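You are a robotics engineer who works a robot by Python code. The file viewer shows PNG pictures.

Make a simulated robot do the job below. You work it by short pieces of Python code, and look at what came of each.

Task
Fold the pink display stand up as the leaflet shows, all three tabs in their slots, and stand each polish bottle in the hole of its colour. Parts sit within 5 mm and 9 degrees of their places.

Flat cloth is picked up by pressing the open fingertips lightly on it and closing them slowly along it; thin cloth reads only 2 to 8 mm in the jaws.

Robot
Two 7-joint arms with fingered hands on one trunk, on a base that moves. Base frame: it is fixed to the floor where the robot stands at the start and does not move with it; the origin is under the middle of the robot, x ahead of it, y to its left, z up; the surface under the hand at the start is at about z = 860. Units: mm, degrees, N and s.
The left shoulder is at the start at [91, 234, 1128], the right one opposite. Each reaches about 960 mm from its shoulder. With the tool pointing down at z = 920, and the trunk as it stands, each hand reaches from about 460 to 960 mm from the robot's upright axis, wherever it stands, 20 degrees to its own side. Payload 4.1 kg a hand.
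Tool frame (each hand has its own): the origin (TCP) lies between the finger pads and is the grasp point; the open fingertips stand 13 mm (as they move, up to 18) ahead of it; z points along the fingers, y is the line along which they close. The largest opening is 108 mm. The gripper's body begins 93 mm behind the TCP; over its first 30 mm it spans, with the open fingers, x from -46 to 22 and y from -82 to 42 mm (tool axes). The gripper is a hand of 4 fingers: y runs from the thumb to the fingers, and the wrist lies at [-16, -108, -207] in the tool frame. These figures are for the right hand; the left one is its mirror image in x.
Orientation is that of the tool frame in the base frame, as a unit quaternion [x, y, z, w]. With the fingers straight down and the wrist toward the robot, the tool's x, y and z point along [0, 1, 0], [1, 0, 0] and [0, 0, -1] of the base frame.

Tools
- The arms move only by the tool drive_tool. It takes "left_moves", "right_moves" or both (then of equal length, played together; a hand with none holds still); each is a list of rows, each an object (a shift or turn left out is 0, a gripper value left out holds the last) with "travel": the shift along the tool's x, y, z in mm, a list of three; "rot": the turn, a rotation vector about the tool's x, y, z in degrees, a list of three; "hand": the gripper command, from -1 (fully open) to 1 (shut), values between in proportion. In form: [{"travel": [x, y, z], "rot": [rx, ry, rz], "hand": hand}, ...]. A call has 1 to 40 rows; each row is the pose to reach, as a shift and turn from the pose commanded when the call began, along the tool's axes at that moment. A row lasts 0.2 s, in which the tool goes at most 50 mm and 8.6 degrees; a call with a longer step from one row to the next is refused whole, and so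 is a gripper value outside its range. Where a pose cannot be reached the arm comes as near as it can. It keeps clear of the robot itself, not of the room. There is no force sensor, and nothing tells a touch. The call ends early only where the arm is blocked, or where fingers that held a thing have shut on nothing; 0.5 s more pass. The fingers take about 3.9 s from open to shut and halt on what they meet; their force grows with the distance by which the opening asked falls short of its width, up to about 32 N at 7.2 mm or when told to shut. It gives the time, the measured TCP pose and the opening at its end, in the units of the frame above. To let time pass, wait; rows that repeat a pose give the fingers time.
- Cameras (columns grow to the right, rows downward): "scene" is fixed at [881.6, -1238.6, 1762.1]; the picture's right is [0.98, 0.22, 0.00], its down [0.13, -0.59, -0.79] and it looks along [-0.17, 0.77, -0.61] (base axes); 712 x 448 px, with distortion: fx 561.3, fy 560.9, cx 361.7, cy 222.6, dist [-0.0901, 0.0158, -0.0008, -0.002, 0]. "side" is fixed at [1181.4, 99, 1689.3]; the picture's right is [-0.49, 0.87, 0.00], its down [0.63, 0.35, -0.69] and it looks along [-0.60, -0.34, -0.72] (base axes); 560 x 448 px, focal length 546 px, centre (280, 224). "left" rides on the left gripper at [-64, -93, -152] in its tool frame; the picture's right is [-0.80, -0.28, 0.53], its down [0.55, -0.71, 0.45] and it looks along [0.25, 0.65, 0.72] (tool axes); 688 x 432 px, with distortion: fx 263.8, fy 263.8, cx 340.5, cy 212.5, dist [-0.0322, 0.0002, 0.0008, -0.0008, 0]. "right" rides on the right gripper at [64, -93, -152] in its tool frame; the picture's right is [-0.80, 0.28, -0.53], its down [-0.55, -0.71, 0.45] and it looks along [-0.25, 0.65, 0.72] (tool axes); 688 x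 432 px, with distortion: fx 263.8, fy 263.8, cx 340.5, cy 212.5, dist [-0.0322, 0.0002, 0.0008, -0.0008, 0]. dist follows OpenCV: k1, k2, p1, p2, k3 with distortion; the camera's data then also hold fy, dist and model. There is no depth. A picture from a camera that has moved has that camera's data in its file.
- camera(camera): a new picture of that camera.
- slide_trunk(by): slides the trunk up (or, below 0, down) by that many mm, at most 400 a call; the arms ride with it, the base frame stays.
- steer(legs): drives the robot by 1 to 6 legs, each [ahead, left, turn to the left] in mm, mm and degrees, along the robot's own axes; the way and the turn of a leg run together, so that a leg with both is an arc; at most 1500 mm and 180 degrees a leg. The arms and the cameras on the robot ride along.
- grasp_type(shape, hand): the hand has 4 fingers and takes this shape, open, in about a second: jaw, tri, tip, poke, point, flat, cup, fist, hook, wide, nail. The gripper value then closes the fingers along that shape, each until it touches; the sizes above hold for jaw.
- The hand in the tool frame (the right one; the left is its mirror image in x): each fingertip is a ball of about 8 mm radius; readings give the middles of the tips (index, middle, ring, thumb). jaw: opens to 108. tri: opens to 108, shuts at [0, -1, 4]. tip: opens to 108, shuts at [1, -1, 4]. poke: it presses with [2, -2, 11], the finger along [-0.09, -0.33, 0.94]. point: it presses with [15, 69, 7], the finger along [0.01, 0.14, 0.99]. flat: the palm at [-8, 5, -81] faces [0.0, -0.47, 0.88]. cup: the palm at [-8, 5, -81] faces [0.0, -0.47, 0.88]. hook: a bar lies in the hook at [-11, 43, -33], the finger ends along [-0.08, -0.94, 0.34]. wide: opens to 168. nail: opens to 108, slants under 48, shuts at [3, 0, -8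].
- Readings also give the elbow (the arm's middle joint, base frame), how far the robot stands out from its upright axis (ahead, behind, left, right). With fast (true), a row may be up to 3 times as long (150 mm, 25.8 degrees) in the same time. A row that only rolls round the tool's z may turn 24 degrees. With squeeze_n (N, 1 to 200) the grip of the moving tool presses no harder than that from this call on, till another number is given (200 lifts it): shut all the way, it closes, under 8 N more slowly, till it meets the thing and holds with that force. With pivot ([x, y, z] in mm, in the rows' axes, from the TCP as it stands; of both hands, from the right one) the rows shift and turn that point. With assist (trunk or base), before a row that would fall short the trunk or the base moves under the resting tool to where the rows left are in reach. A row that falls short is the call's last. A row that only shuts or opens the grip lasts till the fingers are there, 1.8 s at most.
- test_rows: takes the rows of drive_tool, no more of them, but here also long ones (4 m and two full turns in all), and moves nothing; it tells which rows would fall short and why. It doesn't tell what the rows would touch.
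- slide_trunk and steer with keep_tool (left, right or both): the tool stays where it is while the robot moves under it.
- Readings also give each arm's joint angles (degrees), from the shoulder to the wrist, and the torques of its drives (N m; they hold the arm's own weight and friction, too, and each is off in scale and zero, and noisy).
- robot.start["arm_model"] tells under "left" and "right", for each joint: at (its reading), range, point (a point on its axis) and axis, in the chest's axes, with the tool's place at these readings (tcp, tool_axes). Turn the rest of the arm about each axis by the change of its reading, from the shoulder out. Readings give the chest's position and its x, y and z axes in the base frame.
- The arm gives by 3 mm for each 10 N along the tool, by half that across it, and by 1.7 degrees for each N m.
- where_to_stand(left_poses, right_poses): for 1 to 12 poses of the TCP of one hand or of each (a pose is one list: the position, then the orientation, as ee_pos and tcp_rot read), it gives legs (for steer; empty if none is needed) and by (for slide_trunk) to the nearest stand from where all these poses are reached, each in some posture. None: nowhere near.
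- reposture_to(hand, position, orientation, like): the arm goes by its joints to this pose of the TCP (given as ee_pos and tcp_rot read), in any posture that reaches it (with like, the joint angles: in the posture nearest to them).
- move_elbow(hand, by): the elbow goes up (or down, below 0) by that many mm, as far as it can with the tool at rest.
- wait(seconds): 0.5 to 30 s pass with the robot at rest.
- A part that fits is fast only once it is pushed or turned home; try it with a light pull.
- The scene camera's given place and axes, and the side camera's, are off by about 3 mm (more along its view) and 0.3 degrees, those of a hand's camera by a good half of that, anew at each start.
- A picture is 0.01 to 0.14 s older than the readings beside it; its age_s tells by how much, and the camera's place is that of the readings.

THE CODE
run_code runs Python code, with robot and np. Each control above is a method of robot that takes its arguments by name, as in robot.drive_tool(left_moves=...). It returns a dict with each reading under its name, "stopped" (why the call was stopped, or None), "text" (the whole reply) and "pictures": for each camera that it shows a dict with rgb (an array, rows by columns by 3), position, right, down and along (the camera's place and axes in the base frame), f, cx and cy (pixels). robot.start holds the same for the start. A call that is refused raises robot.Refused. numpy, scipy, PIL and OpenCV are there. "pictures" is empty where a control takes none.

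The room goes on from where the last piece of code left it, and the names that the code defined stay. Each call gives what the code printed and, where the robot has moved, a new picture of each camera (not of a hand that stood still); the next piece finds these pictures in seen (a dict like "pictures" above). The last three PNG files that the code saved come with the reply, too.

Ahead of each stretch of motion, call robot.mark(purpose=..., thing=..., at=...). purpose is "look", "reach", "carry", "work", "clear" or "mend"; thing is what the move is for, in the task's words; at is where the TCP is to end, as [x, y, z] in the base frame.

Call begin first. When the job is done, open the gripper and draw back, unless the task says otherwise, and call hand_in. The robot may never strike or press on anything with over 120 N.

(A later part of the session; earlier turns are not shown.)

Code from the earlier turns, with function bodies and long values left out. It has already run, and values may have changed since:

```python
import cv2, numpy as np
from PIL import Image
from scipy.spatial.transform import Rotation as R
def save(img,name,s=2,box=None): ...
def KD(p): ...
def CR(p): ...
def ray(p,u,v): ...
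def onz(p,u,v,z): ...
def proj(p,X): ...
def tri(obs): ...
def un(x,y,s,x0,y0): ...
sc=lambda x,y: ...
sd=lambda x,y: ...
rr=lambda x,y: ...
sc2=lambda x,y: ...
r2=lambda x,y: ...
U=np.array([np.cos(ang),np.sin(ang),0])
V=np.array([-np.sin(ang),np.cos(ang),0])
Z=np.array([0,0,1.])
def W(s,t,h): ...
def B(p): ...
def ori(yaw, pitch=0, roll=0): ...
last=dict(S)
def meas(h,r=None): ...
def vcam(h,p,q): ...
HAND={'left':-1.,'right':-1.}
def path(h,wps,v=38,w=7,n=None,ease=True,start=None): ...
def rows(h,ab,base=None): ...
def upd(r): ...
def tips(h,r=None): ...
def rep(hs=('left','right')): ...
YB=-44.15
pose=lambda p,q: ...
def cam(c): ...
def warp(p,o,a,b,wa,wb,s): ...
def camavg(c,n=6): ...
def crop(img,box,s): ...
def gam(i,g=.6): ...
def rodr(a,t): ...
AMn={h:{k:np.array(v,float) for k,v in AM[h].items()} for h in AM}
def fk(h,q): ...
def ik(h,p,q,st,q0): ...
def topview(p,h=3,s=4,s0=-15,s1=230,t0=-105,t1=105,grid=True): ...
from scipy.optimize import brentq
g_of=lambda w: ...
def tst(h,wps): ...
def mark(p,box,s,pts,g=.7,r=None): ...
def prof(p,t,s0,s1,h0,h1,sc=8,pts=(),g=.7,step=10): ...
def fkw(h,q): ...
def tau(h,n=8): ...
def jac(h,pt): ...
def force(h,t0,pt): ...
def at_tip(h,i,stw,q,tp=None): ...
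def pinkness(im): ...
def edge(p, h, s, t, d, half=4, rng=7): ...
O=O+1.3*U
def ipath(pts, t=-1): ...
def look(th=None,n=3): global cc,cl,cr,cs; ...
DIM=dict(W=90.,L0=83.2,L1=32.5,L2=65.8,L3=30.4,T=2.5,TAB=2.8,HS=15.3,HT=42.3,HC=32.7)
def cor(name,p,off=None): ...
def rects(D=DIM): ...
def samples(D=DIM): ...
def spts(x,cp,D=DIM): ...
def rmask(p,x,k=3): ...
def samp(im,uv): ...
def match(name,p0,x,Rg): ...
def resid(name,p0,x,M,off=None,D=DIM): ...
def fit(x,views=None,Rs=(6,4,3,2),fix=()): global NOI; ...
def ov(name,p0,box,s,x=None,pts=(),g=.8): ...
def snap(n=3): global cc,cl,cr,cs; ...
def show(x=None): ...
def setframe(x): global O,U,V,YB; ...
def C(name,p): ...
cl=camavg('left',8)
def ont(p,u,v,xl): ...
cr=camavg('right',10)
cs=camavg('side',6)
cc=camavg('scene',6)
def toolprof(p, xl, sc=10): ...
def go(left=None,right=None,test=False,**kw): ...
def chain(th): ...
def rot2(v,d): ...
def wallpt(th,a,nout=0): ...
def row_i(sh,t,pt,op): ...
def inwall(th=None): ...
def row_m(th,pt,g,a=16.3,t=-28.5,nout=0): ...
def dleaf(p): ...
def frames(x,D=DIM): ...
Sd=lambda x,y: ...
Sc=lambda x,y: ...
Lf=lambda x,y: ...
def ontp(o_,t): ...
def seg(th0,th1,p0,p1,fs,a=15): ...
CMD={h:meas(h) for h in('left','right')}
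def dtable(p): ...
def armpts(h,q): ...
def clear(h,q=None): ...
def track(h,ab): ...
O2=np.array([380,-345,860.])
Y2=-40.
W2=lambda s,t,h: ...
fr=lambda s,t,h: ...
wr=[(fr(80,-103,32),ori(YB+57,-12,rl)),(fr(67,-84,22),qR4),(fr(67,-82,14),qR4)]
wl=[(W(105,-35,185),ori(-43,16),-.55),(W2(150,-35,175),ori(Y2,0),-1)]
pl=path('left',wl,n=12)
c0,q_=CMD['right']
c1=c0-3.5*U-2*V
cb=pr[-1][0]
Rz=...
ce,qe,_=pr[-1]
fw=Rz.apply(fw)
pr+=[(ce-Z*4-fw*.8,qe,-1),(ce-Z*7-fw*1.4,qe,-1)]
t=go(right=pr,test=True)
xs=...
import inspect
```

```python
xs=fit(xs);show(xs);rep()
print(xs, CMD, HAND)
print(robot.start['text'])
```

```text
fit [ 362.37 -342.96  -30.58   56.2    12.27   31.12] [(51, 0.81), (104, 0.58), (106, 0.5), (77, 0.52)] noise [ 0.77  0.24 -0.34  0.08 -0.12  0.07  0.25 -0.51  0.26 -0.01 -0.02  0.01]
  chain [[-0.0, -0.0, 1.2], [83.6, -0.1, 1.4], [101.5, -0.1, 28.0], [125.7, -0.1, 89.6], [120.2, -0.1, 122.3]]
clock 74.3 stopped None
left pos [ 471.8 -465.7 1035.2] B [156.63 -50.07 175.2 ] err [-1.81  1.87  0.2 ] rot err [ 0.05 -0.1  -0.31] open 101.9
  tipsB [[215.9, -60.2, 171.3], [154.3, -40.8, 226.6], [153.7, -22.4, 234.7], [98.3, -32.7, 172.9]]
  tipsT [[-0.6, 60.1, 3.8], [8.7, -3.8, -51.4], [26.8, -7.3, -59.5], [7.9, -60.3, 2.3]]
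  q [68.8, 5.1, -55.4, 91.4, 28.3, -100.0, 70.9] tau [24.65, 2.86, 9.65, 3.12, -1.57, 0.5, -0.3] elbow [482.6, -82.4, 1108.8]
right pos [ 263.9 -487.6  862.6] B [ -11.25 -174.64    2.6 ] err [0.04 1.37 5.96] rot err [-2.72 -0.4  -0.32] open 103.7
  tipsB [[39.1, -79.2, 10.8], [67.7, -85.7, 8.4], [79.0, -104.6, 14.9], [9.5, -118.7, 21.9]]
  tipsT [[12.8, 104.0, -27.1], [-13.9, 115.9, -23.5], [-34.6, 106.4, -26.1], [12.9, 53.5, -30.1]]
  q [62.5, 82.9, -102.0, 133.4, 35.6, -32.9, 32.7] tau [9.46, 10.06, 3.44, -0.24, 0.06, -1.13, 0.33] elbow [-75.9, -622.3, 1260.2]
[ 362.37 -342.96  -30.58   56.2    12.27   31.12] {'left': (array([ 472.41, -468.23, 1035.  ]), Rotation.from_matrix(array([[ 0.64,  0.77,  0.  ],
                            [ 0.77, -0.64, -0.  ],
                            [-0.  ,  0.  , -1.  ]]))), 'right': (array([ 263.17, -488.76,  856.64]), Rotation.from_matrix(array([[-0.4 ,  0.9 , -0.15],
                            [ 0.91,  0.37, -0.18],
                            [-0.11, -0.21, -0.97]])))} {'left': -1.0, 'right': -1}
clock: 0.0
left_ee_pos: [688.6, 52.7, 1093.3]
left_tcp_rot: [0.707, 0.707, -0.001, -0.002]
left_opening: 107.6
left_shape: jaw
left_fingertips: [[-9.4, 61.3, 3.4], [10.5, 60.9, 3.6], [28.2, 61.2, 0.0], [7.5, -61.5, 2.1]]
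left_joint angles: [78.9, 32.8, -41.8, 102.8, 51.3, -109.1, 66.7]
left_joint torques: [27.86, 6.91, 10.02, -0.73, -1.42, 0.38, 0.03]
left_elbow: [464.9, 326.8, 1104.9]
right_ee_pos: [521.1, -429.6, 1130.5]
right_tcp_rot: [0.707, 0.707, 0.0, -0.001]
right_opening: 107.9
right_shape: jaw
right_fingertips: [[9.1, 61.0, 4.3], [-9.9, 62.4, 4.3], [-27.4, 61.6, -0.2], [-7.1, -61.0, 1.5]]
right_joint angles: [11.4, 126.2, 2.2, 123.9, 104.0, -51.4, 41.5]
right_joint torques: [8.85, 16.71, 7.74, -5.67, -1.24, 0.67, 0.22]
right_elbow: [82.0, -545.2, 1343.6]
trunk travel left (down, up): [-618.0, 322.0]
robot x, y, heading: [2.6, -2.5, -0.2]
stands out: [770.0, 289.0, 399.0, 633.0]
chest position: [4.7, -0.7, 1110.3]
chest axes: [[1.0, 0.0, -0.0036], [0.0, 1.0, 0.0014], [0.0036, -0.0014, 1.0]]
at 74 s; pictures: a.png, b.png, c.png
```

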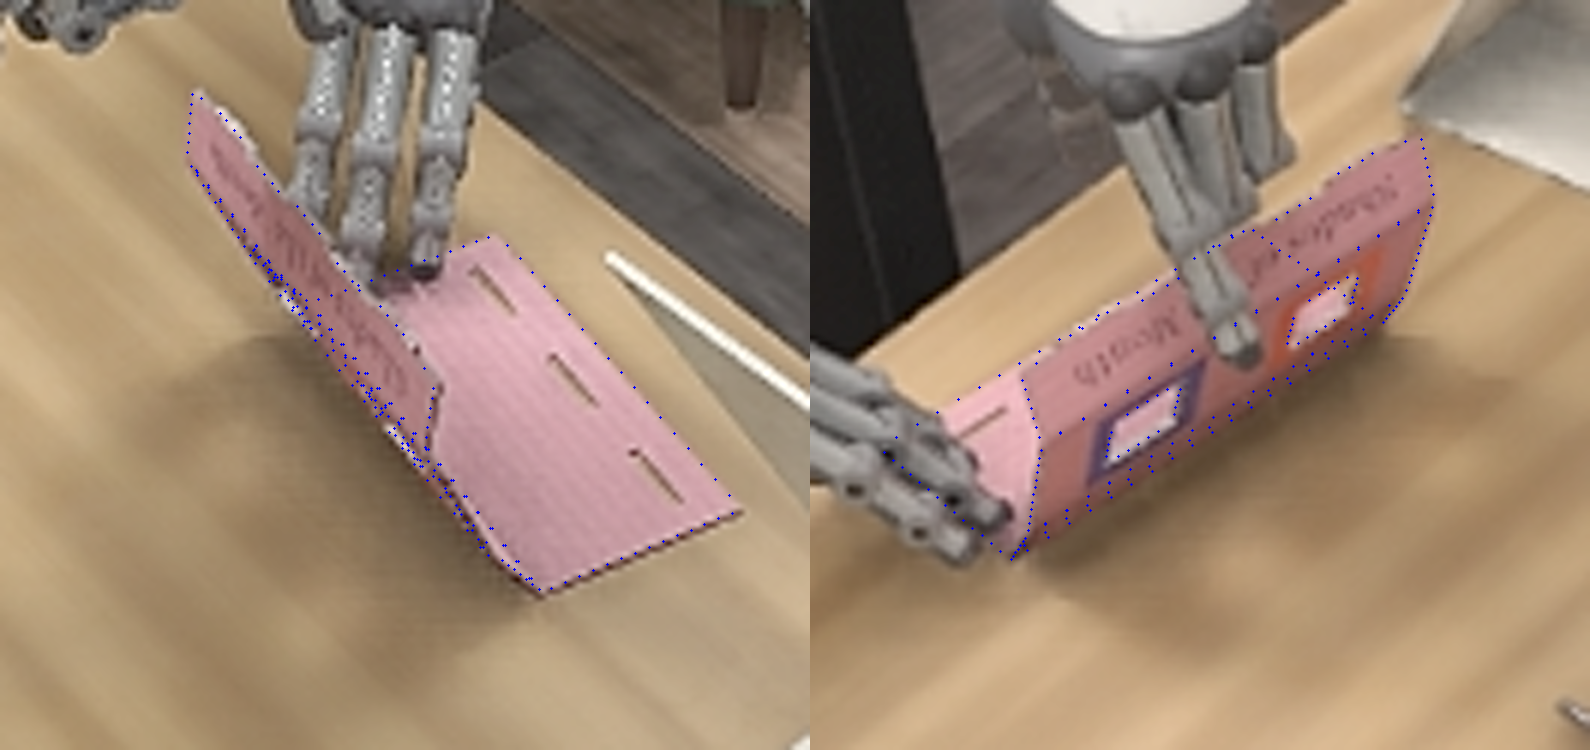

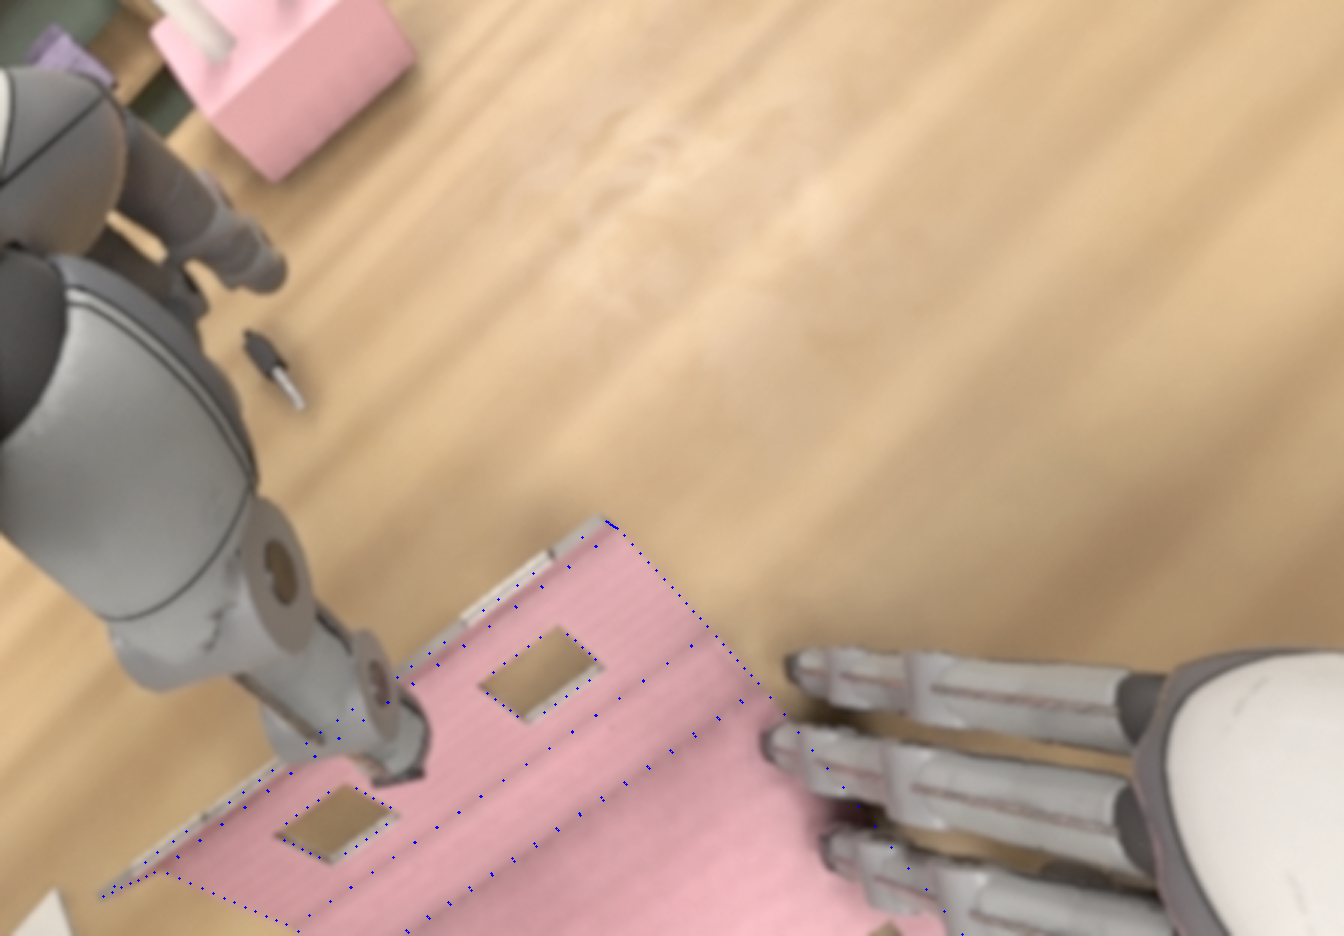

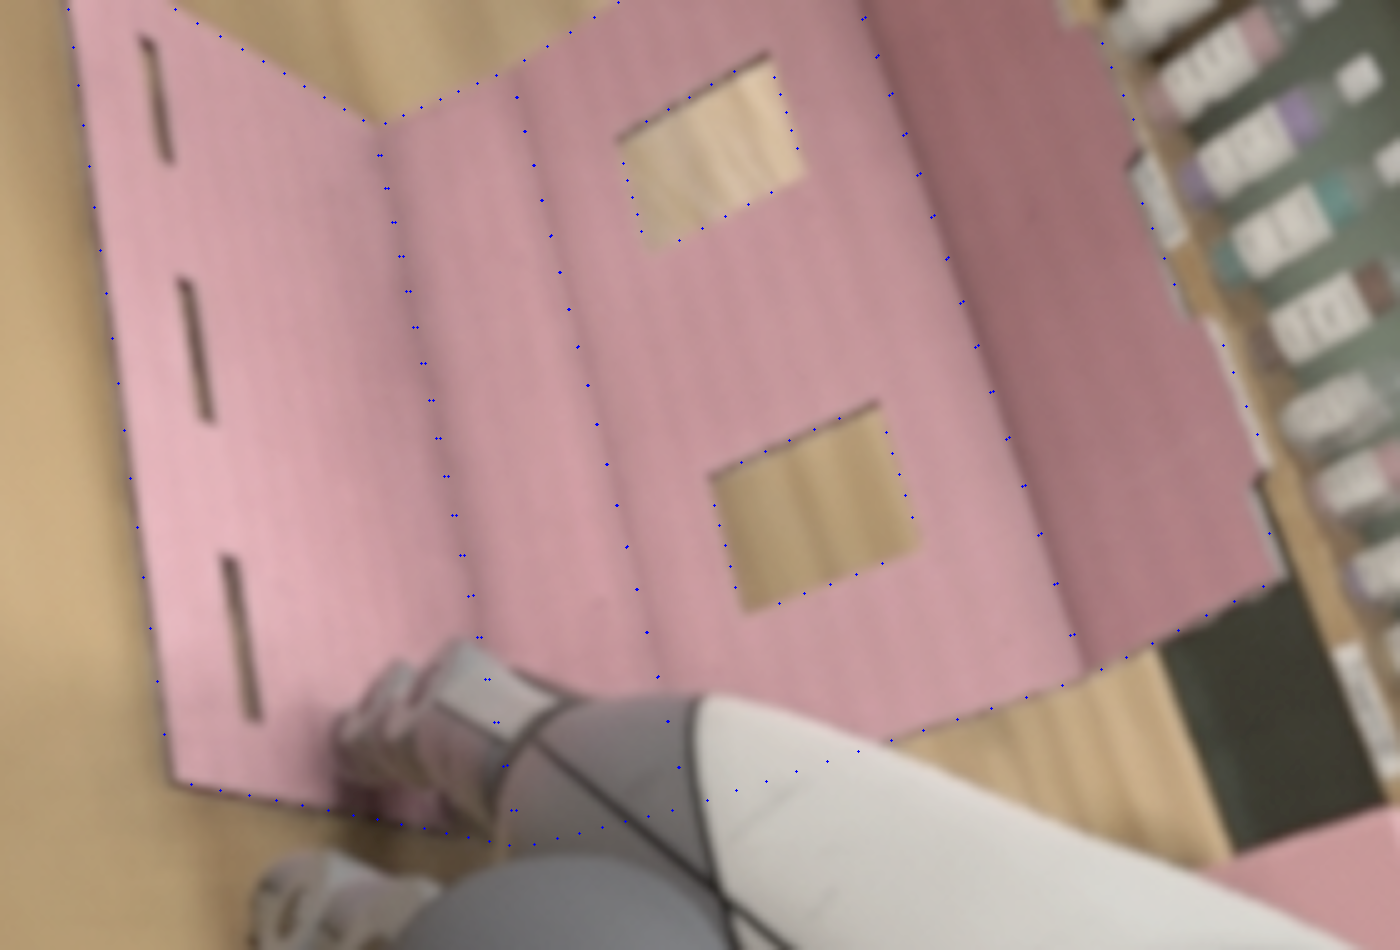

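```python
Image.fromarray(cv2.resize(np.clip(cc['rgb'],0,255).astype(np.uint8),None,fx=2,fy=2,interpolation=cv2.INTER_CUBIC)).save('a.png')
Image.fromarray(cv2.resize(np.clip(cs['rgb'],0,255).astype(np.uint8),None,fx=2,fy=2,interpolation=cv2.INTER_CUBIC)).save('b.png')
Image.fromarray(cv2.resize(np.clip(cr['rgb'],0,255).astype(np.uint8),None,fx=2,fy=2,interpolation=cv2.INTER_CUBIC)).save('c.png')
import os;print(os.getcwd(),os.listdir('.'));print(DIM);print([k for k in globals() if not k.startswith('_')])
```

```text
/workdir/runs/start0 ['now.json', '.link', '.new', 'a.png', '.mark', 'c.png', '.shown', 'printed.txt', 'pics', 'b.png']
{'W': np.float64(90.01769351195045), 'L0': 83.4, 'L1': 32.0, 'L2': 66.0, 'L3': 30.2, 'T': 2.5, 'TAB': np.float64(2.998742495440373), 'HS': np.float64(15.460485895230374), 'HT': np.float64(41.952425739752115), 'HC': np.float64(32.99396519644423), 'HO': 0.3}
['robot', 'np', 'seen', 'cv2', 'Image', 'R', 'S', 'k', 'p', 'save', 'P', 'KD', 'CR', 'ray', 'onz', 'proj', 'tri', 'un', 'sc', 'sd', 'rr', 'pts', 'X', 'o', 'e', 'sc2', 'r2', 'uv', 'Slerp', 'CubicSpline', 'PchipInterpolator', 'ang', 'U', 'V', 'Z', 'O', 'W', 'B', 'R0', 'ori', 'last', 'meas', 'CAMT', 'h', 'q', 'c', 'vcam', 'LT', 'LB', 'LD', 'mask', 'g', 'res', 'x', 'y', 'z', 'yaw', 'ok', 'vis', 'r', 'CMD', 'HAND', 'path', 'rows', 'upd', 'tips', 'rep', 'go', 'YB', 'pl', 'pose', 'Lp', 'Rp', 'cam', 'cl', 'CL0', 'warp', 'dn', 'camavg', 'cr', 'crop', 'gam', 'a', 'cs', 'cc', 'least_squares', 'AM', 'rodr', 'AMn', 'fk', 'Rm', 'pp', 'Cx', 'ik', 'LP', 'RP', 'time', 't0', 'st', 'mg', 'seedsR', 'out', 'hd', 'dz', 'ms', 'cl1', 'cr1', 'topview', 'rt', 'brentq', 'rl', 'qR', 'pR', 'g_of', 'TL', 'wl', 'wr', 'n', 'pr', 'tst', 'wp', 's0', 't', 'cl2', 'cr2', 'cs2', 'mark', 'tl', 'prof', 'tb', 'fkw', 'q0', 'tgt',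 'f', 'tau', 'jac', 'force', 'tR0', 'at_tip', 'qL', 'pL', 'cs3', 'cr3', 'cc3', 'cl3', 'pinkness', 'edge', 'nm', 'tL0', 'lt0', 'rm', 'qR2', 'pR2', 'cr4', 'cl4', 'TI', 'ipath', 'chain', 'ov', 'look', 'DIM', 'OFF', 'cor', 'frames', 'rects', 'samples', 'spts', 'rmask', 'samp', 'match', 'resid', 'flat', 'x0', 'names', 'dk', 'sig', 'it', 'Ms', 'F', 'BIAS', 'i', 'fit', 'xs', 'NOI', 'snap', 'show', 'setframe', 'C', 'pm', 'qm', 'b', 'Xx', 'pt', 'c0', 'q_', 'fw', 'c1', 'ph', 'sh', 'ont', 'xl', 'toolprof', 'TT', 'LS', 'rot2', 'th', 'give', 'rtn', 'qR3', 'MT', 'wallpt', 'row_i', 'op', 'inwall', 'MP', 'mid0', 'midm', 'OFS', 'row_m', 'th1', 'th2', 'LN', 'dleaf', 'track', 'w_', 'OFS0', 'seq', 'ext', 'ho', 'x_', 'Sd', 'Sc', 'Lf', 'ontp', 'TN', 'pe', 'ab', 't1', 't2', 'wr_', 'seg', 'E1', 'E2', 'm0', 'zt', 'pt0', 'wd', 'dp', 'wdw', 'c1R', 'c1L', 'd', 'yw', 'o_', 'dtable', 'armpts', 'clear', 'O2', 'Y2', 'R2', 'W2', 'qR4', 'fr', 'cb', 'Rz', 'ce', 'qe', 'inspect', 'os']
at 74 s; pictures: a.png, b.png, c.png
```

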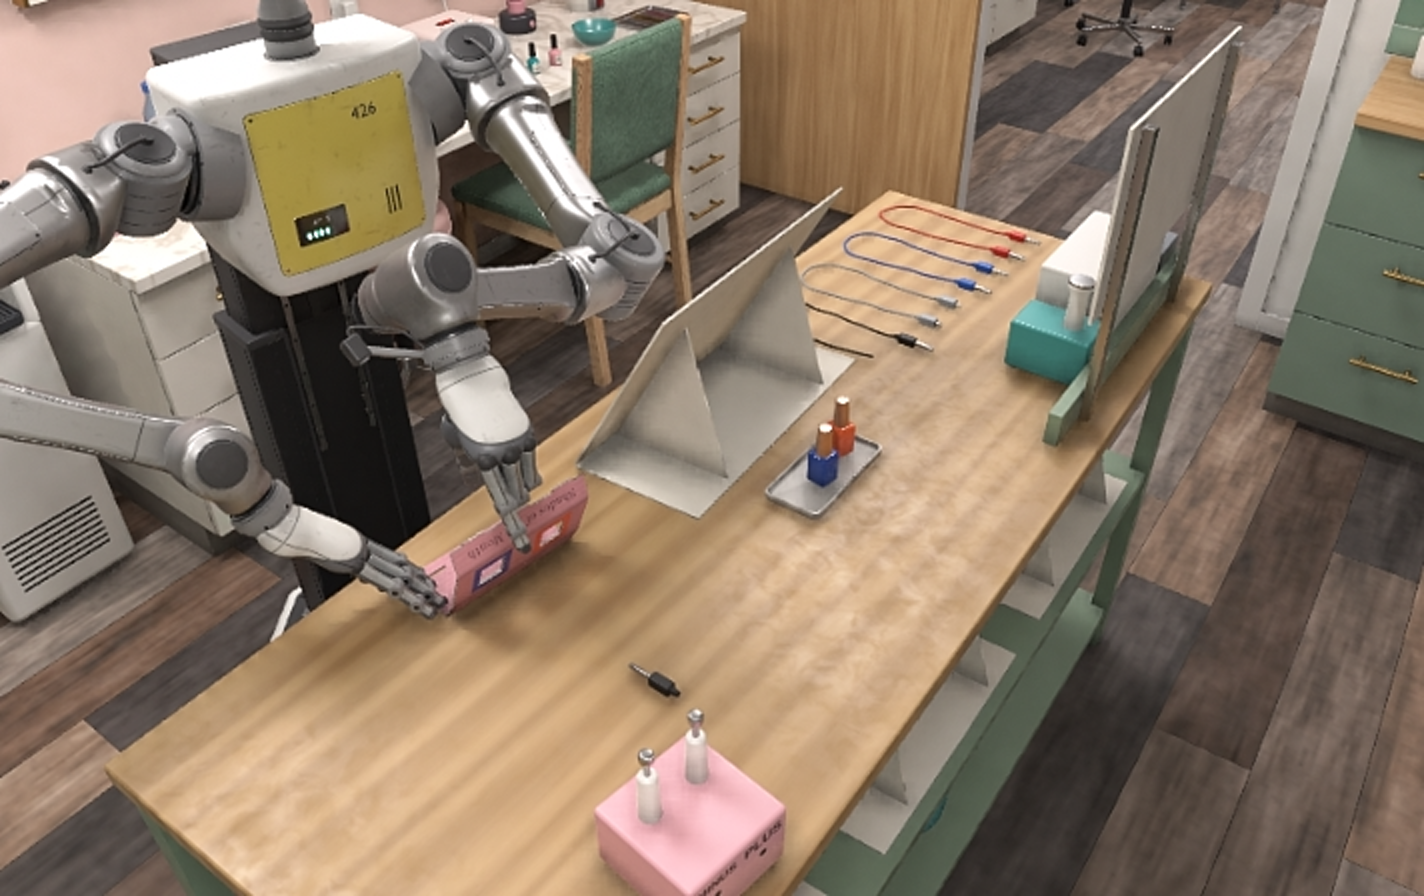

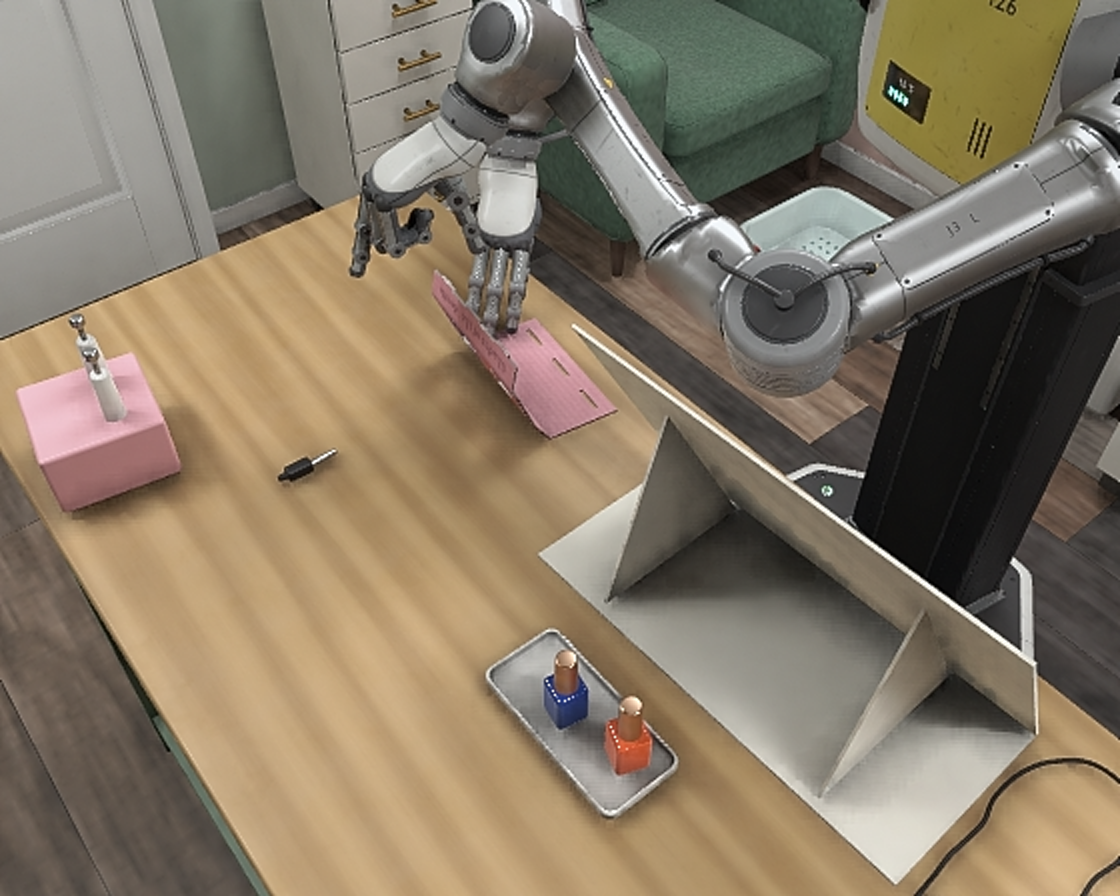

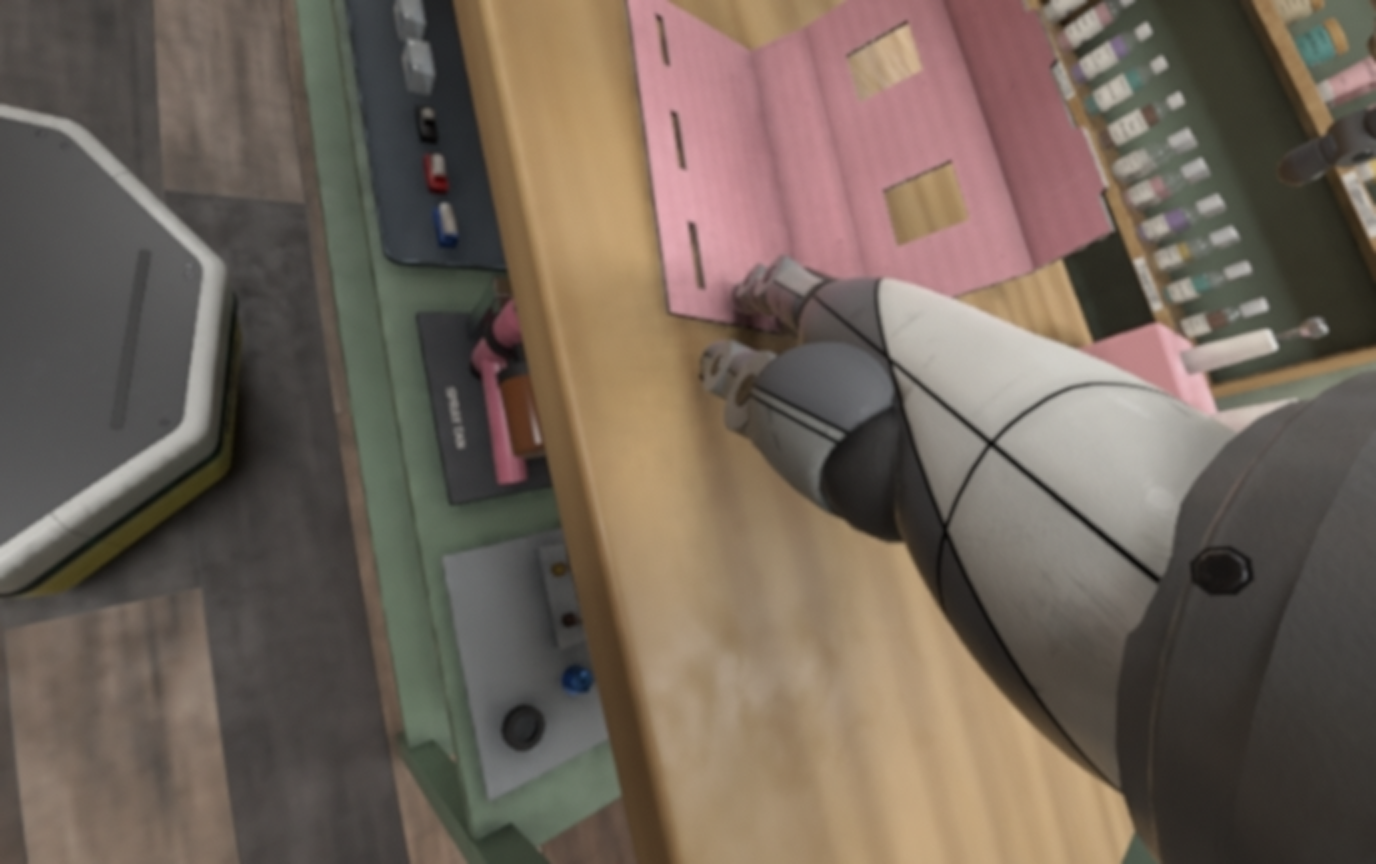

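```python
setframe(xs)
RB=7.7
def uv_(d): return np.array([np.cos(np.radians(d)),np.sin(np.radians(d))])
def cont(th,nrm,a0=33.2):
    """contact point, ball centre, contact normal for a ball stuck at outer corner with normal nrm (ball->card)"""
    ph=sum(th);fn=ph+90
    if fn<=nrm: P_=wallpt(th,a0,1.25);return P_,P_-RB*uv_(nrm),nrm,a0
    a=a0-RB*np.radians(fn-nrm);P_=wallpt(th,a,1.25);return P_,P_-RB*uv_(fn),fn,a
def Mom(th,tm,k=(1,1,1),r=.5):
    th=np.array(th);return np.array(k)*(th-r*np.maximum(tm,th))*3.3  # N mm
def arms(th,P_):
    c=chain(th)[:3];d=P_-c;return np.c_[-d[:,1],d[:,0]]
def eq(th,tm,nrm,**kw):
    P_,Cb,n_,a=cont(th,nrm);A=arms(th,P_);nv=np.cross(A[:,0],A[:,1]);nv/=np.linalg.norm(nv);M=Mom(th,tm,**kw)
    return nv@M,np.linalg.lstsq(A,M,rcond=None)[0]
for t1e in (50,58,68):
  tm=xs[3:]*2;print('t1 end',t1e)
  for u in np.linspace(0.03,1,11):
    t1=xs[3]+(t1e-xs[3])*u**2;t2=xs[4]+(88-xs[4])*u
    t3=brentq(lambda t3:eq((t1,t2,t3),tm,258)[0],20,130);th=(t1,t2,t3);F=eq(th,tm,258)[1];tm=np.maximum(tm,th)
    P_,Cb,n_,a=cont(th,258);fd=np.degrees(np.arctan2(F[1],F[0]))%360
    print(np.round(th),'ball',Cb.round(1),'a',round(a,1),'F',F.round(1),'fric',round(fd-n_),'c2',chain(th)[1].round(),'edge',chain(th)[3].round())
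TJ=np.array([7.5,-61.5,2.])
print(AMn['left']['range'].T)
for pit in(-10,-15,-22):
    q=ori(YB,pit);tst('left',[(at_tip('left',3,s_,q,TJ),q) for s_ in((123,-55,140),(80,-55,115),(40,-55,85),(15,-55,50))]+[(at_tip('left',3,(8,-55,13),ori(YB,2),TJ),ori(YB,2))])
p,q=meas('right');print('R wrist',B(p+q.apply([-16,-108,-207])),'cam',B(p+q.apply([64,-93,-152])))
```

```text
t1 end 50
[56. 15. 35.] ball [116.8 130. ] a 33.2 F [-0.2 -0.7] fric -3 c2 [101.  28.] edge [114. 122.]
[56. 22. 45.] ball [ 99.5 128.5] a 33.2 F [-0.3 -2.2] fric 5 c2 [101.  28.] edge [ 97. 120.]
[56. 29. 50.] ball [ 85.6 125.3] a 33.2 F [-0.  -2.8] fric 12 c2 [101.  28.] edge [ 83. 117.]
[56. 37. 53.] ball [ 73.7 120.9] a 33.2 F [ 0.3 -3. ] fric 18 c2 [101.  28.] edge [ 71. 112.]
[55. 44. 57.] ball [ 63. 115.] a 33.2 F [ 0.7 -3.2] fric 24 c2 [101.  28.] edge [ 61. 106.]
[55. 51. 60.] ball [ 53.5 107.7] a 33.2 F [ 1.1 -3.3] fric 30 c2 [102.  27.] edge [52. 99.]
[54. 59. 63.] ball [45.4 99.6] a 32.2 F [ 1.5 -3.4] fric 29 c2 [102.  27.] edge [44. 91.]
[53. 66. 68.] ball [38.9 89.5] a 30.6 F [ 2.  -3.5] fric 23 c2 [102.  27.] edge [37. 80.]
[52. 73. 73.] ball [34.1 79.5] a 29.1 F [ 2.5 -3.6] fric 17 c2 [103.  27.] edge [33. 70.]
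[51. 81. 77.] ball [30.8 69.7] a 27.7 F [ 3.1 -3.6] fric 12 c2 [103.  26.] edge [30. 59.]
[50. 88. 82.] ball [28.8 60.1] a 26.3 F [ 3.7 -3.6] fric 7 c2 [104.  26.] edge [29. 49.]
t1 end 58
[56. 15. 35.] ball [116.8 130. ] a 33.2 F [-0.2 -0.7] fric -3 c2 [101.  28.] edge [114. 122.]
[56. 22. 45.] ball [ 99.3 128.6] a 33.2 F [-0.3 -2.2] fric 5 c2 [101.  28.] edge [ 97. 120.]
[56. 29. 50.] ball [ 85.  125.4] a 33.2 F [-0.  -2.7] fric 12 c2 [101.  28.] edge [ 82. 117.]
[56. 37. 53.] ball [ 72.4 121.1] a 33.2 F [ 0.3 -2.9] fric 18 c2 [101.  28.] edge [ 70. 113.]
[57. 44. 55.] ball [ 60.7 115.1] a 33.2 F [ 0.7 -3. ] fric 25 c2 [101.  28.] edge [ 59. 106.]
[57. 51. 58.] ball [ 50.1 107.6] a 33.2 F [ 1.1 -3.1] fric 31 c2 [101.  28.] edge [48. 99.]
[57. 59. 60.] ball [40.9 99.1] a 32.2 F [ 1.5 -3.1] fric 30 c2 [101.  28.] edge [39. 90.]
[57. 66. 61.] ball [33.  89.9] a 31.0 F [ 1.9 -3.2] fric 26 c2 [101.  28.] edge [31. 81.]
[57. 73. 64.] ball [26.5 79.7] a 29.7 F [ 2.4 -3.1] fric 23 c2 [100.  28.] edge [25. 70.]
[58. 81. 66.] ball [21.6 68.6] a 28.3 F [ 2.8 -3. ] fric 19 c2 [100.  28.] edge [21. 58.]
[58. 88. 68.] ball [18.2 57.4] a 27.0 F [ 3.4 -2.8] fric 15 c2 [100.  28.] edge [18. 46.]
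t1 end 68
[56. 15. 35.] ball [116.8 130. ] a 33.2 F [-0.2 -0.7] fric -3 c2 [101.  28.] edge [114. 122.]
[56. 22. 44.] ball [ 99.1 128.7] a 33.2 F [-0.3 -2.1] fric 5 c2 [101.  28.] edge [ 96. 120.]
[57. 29. 49.] ball [ 84.1 125.6] a 33.2 F [-0.  -2.6] fric 12 c2 [101.  28.] edge [ 82. 117.]
[57. 37. 52.] ball [ 70.7 121.3] a 33.2 F [ 0.3 -2.8] fric 18 c2 [100.  28.] edge [ 68. 113.]
[58. 44. 54.] ball [ 57.9 115.1] a 33.2 F [ 0.7 -2.8] fric 25 c2 [100.  28.] edge [ 56. 106.]
[59. 51. 56.] ball [ 45.9 107.1] a 33.2 F [ 1.  -2.8] fric 32 c2 [100.  29.] edge [44. 98.]
[61. 59. 57.] ball [35.2 97.8] a 32.1 F [ 1.4 -2.8] fric 30 c2 [99. 29.] edge [34. 89.]
[62. 66. 57.] ball [25.9 87.4] a 30.8 F [ 1.7 -2.7] fric 27 c2 [98. 30.] edge [24. 78.]
[64. 73. 58.] ball [18.  75.8] a 29.6 F [ 2.1 -2.6] fric 24 c2 [97. 30.] edge [17. 66.]
[66. 81. 58.] ball [11.8 63.4] a 28.3 F [ 2.4 -2.4] fric 21 c2 [96. 30.] edge [11. 53.]
[68. 88. 58.] ball [ 7.4 50.2] a 27.0 F [ 2.7 -2.2] fric 18 c2 [95. 31.] edge [ 7. 39.]
[[ -66.  -23. -147.    2. -164. -115. -172.]
 [ 170.  147.  147.  144.  164.  115.  172.]]
every row is in reach
left fingertips at the last pose, as now bent (base frame): [[441.0, -462.0, 875.0], [389.0, -421.0, 928.0], [395.0, -403.0, 936.0], [340.0, -395.0, 873.0]]
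every row is in reach
left fingertips at the last pose, as now bent (base frame): [[441.0, -462.0, 875.0], [389.0, -421.0, 928.0], [395.0, -403.0, 936.0], [340.0, -395.0, 873.0]]
every row is in reach
left fingertips at the last pose, as now bent (base frame): [[441.0, -462.0, 875.0], [389.0, -421.0, 928.0], [395.0, -403.0, 936.0], [340.0, -395.0, 873.0]]
R wrist [ -61.03 -228.47  224.83] cam [-117.29 -181.73  159.26]
at 74 s; pictures: scene, side
```

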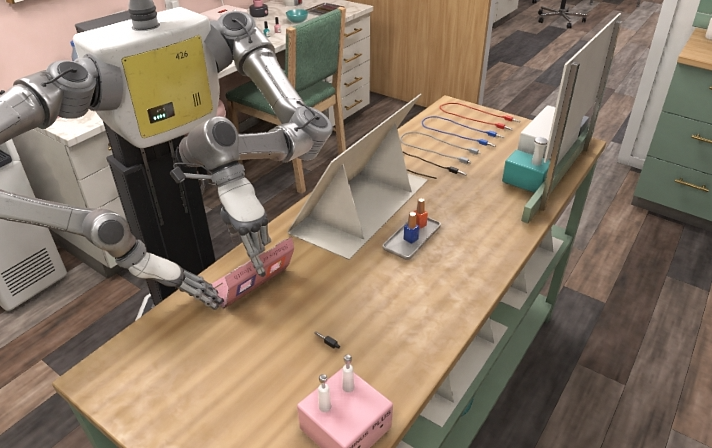

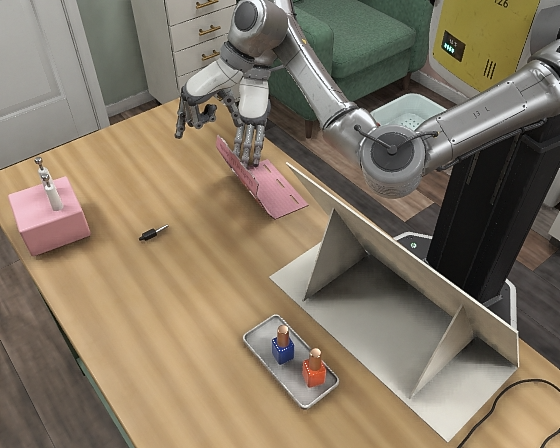

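```python
q=ori(YB,-15)
ab=[(at_tip('left',3,s_,q,TJ),q,-1) for s_ in((126,-55,142),(80,-55,123),(50,-55,105),(30,-55,80),(20,-55,55))]+[(at_tip('left',3,(8,-55,13),ori(YB,2),TJ),ori(YB,2),-1)]
track('left',ab)
```

```text
[ 73.  -2. -52.  68.  38. -98.  70.] [ 448. -120. 1129.] clear table,leaf (189, 81) cam-leaf 344
[  67.   -1.  -53.   78.   35. -103.   75.] [ 447. -103. 1094.] clear table,leaf (155, 76) cam-leaf 343
[  64.   -1.  -55.   84.   33. -105.   78.] [ 442.  -93. 1072.] clear table,leaf (133, 71) cam-leaf 343
[  60.   -1.  -58.   87.   31. -105.   80.] [ 436.  -83. 1052.] clear table,leaf (114, 68) cam-leaf 342
[  58.   -1.  -60.   87.   30. -103.   81.] [ 431.  -76. 1038.] clear table,leaf (100, 66) cam-leaf 339
[  54.    1.  -72.   93.   12. -100.   89.] [ 429.  -53. 1013.] clear table,leaf (75, 62) cam-leaf 339
at 74 s; pictures: none, as the robot has not moved
```

```python
qF=ori(YB,-15)
Cb=cont(xs[3:],259)[1]-7*uv_(259)
pt=at_tip('left',3,(Cb[0],-56,Cb[1]),qF,TJ)
robot.mark(purpose='reach',thing='front wall of the pink display stand',at=pt.tolist())
r=robot.grasp_type(shape='jaw',hand='left');upd(r)
r=go(left=path('left',[(pt,qF)],n=5))
snap();xs=fit(xs);show(xs);inwall();print(clear('left'),Cb)
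tL0=tau('left')
c=proj(C('right',cr),tips('left')[3]);print(c)
c=np.ravel(c).astype(int);Image.fromarray(ov('right',cr,(c[0]-45,c[1]-40,min(c[0]+75,688),c[1]+40),10,xs,pts=[tips('left')[3]],g=.6)).save('c.png')
```

```text
clock 76.7 stopped None
left pos [ 486.3 -489.8  981.6] B [181.4  -63.37 121.6 ] err [-2.25  0.13 -1.03] rot err [ 0.34 -0.01 -0.23] open 104.4
  tipsB [[237.4, -72.0, 102.7], [239.7, -52.9, 101.1], [240.9, -35.4, 104.5], [122.6, -55.7, 135.3]]
  tipsT [[-8.9, 59.0, 3.4], [10.2, 61.7, 4.3], [27.7, 62.0, 0.8], [7.9, -60.3, 2.3]]
  q [76.5, 2.8, -60.7, 71.1, 47.5, -93.6, 76.6] tau [27.07, 4.68, 8.91, 2.1, -1.57, 0.29, -0.08] elbow [471.2, -110.3, 1152.3]
fit [ 362.29 -343.34  -30.55   56.43   11.48   34.09] [(46, 0.8), (91, 0.56), (107, 0.38), (54, 0.45)] noise [ 0.06  0.36 -0.05 -0.   -0.08 -0.03 -0.42 -0.76  0.19 -0.1   0.11  0.07]
  chain [[0.1, -0.4, 1.2], [83.8, -0.3, 1.4], [101.5, -0.3, 28.1], [126.3, -0.3, 89.4], [119.4, -0.3, 121.9]]
index along -9.9 out 112.1 t -72.0
thumb along 45.9 out 6.6 t -55.7
(209, 74) [123.73 136.61]
[[564.44  63.28]]
at 77 s; pictures: scene, left, side, a.png, b.png, c.png
```

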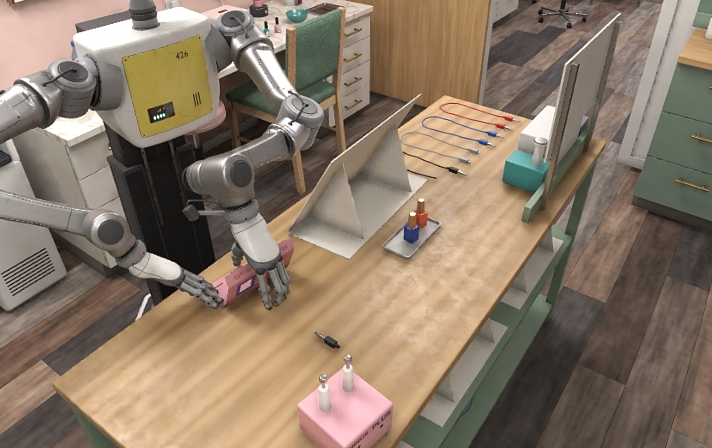

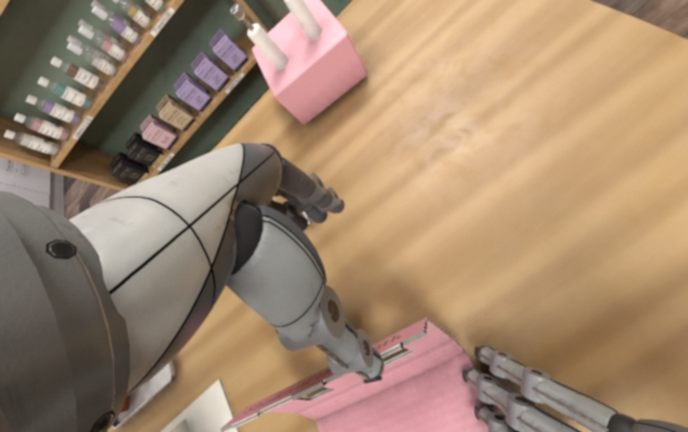

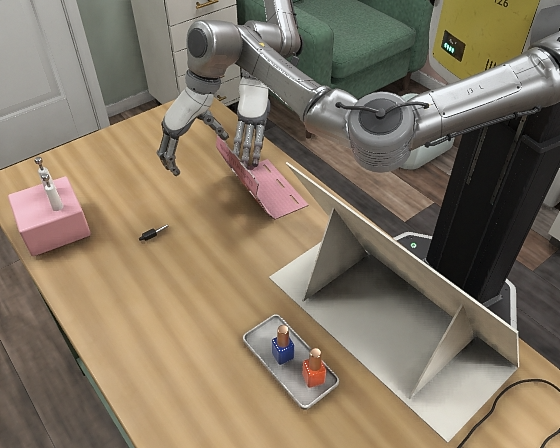

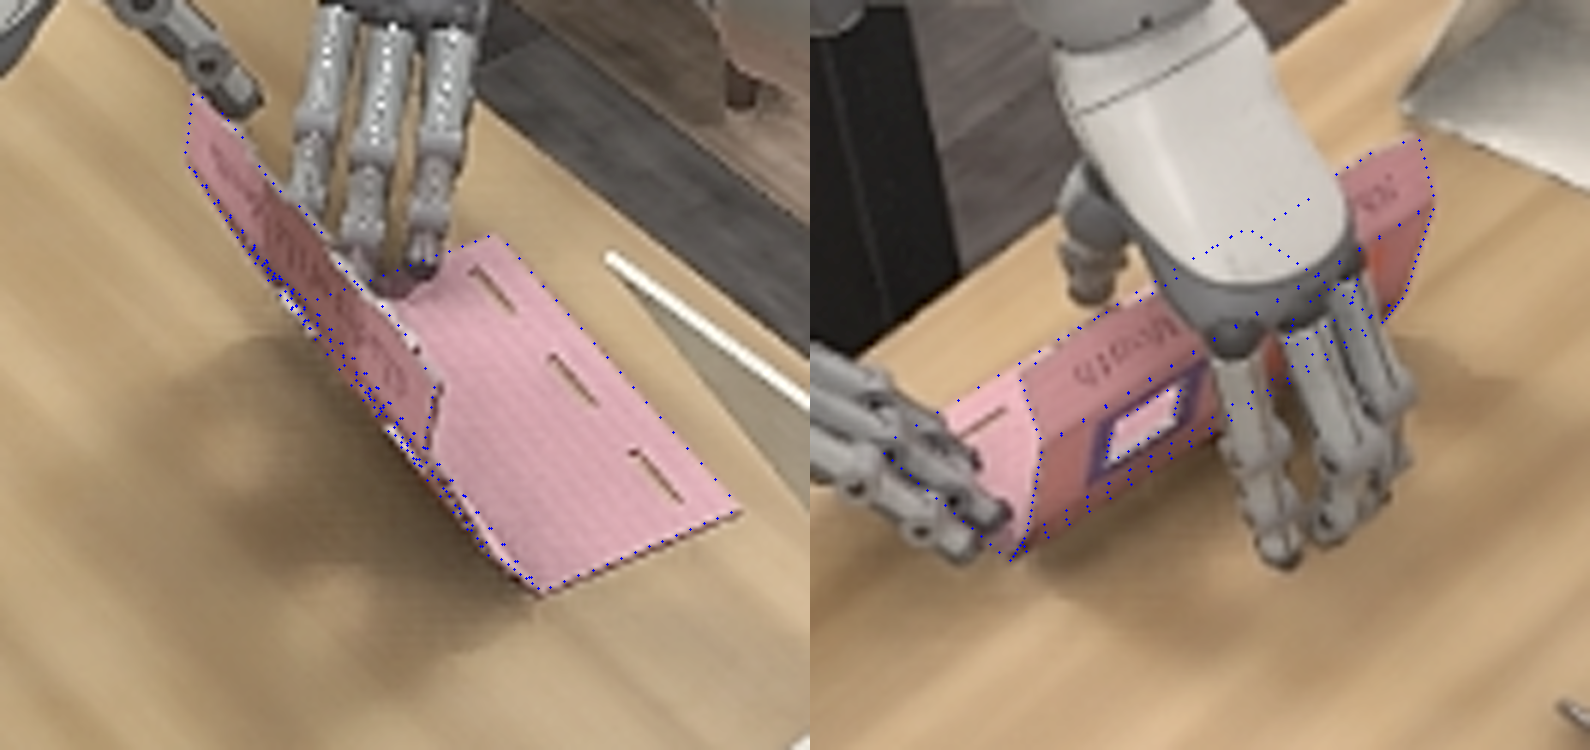

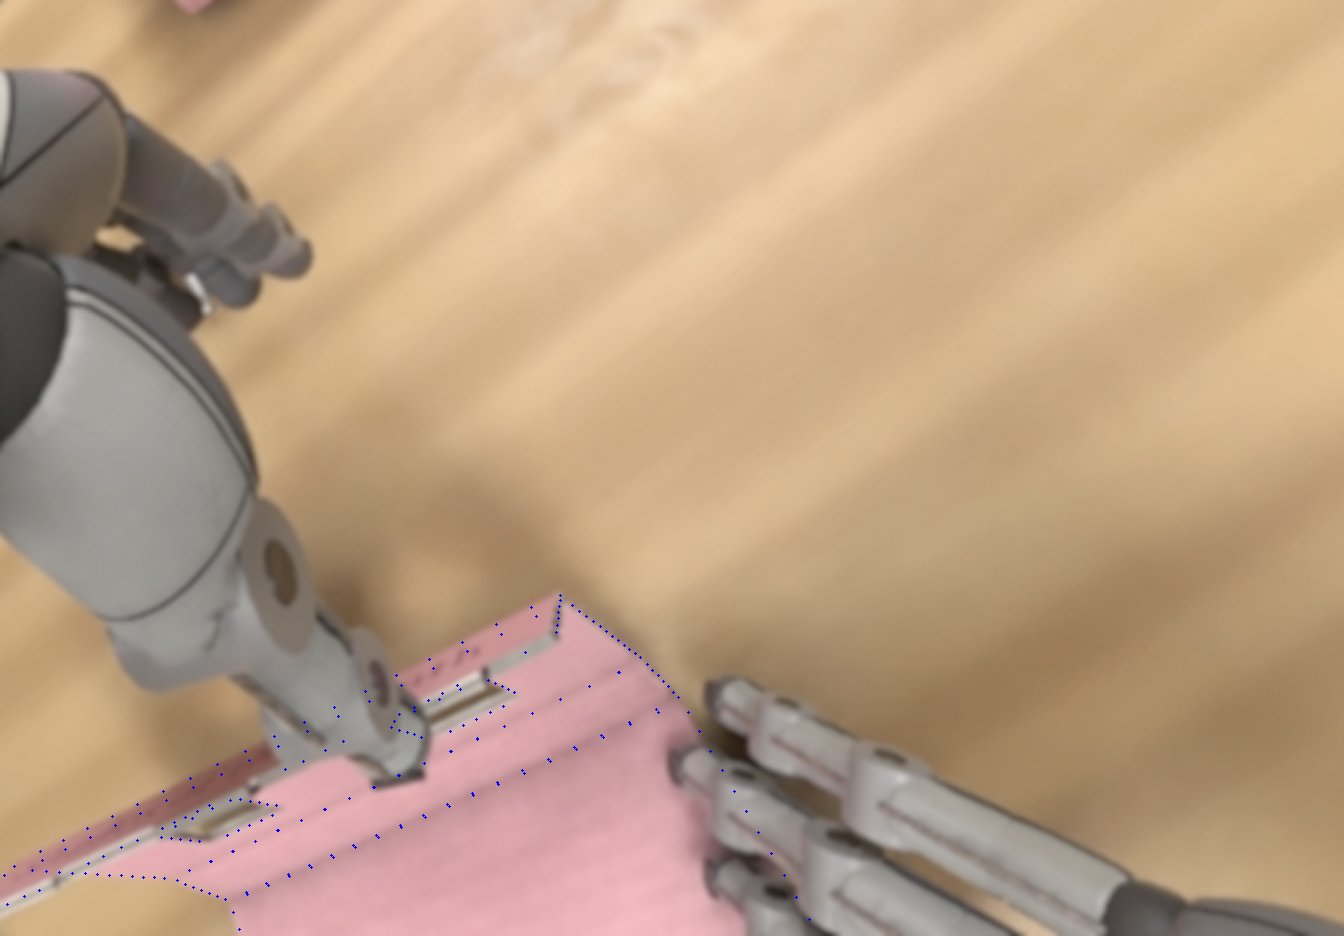

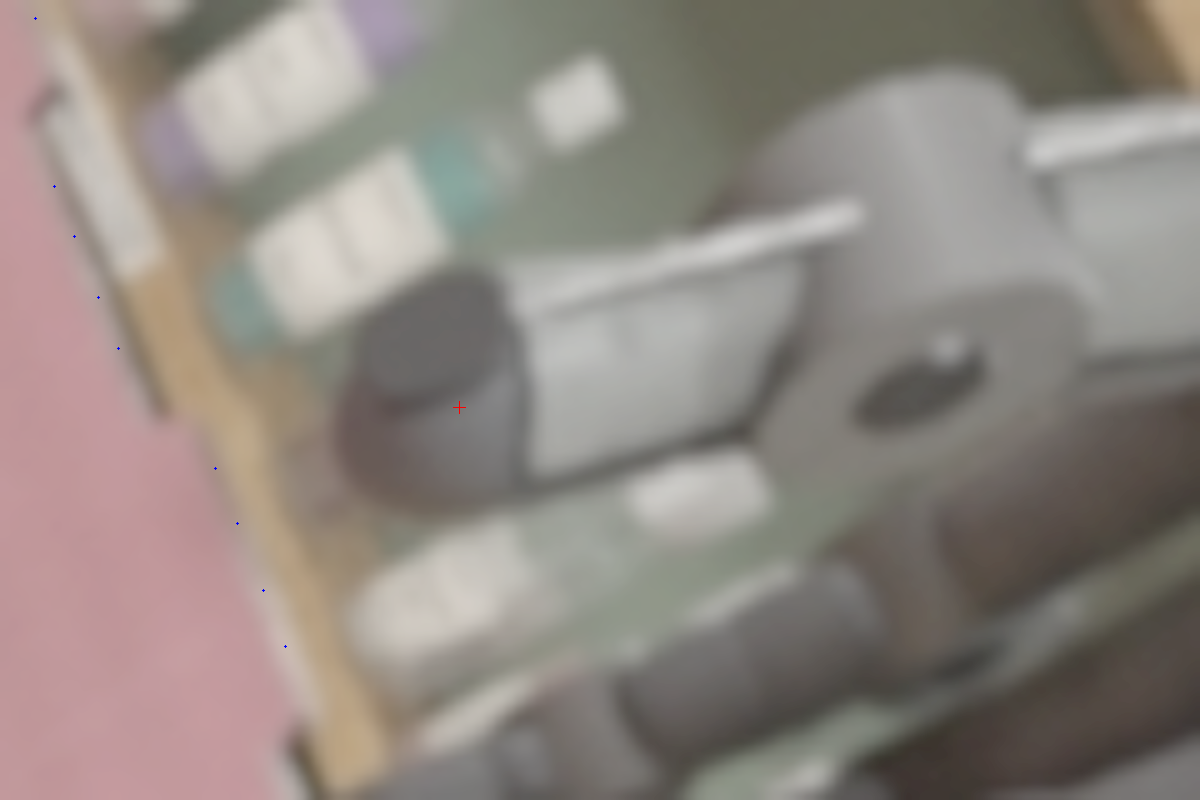

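```python
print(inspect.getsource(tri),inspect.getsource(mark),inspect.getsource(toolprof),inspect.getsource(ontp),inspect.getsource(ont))
p,q=meas('left');tt=np.array(last['left_fingertips'][3])
pts=[p+q.apply(tt+[0,dy,-dz]) for dz in(0,10,20,30,40,50,60) for dy in (0,)]+[p+q.apply(tt+[0,dy,0]) for dy in(8,-8)]+[p+q.apply(tt+[0,0,8])]
c=np.ravel(proj(C('side',cs),tips('left')[3])).astype(int);a_=ov('side',cs,(c[0]-45,c[1]-45,c[0]+20,c[1]+20),12,None,pts=pts,g=.7)
c=np.ravel(proj(C('scene',cc),tips('left')[3])).astype(int);b_=ov('scene',cc,(c[0]-25,c[1]-45,c[0]+40,c[1]+20),12,None,pts=pts,g=.7)
Image.fromarray(np.hstack([a_,b_])).save('a.png')
Image.fromarray(ov('left',cl,(270,270,420,410),7,None,pts=pts,g=.7)).save('b.png')
Image.fromarray(ov('right',cr,(519,0,688,130),7,None,pts=pts,g=.6)).save('c.png')
```

```text
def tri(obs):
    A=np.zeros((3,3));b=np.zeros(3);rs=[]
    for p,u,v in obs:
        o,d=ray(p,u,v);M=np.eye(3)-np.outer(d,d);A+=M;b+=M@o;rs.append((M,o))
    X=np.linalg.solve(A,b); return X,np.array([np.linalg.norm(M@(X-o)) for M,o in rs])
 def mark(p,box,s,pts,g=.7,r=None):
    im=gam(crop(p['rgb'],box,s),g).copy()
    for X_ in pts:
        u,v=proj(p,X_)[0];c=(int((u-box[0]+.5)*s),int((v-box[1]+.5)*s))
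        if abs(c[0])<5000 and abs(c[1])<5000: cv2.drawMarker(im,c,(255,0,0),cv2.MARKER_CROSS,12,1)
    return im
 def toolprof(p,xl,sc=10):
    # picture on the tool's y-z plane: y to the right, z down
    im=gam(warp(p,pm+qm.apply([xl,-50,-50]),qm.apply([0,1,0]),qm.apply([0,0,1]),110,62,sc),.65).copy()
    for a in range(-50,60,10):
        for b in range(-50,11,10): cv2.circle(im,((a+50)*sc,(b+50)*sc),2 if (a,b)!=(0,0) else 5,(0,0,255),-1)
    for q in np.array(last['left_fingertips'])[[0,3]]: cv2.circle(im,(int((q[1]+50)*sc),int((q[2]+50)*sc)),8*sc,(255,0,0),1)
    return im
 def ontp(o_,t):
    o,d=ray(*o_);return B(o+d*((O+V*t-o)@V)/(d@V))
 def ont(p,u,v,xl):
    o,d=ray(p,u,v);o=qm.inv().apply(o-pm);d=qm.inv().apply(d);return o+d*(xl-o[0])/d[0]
at 77 s; pictures: a.png, b.png, c.png
```

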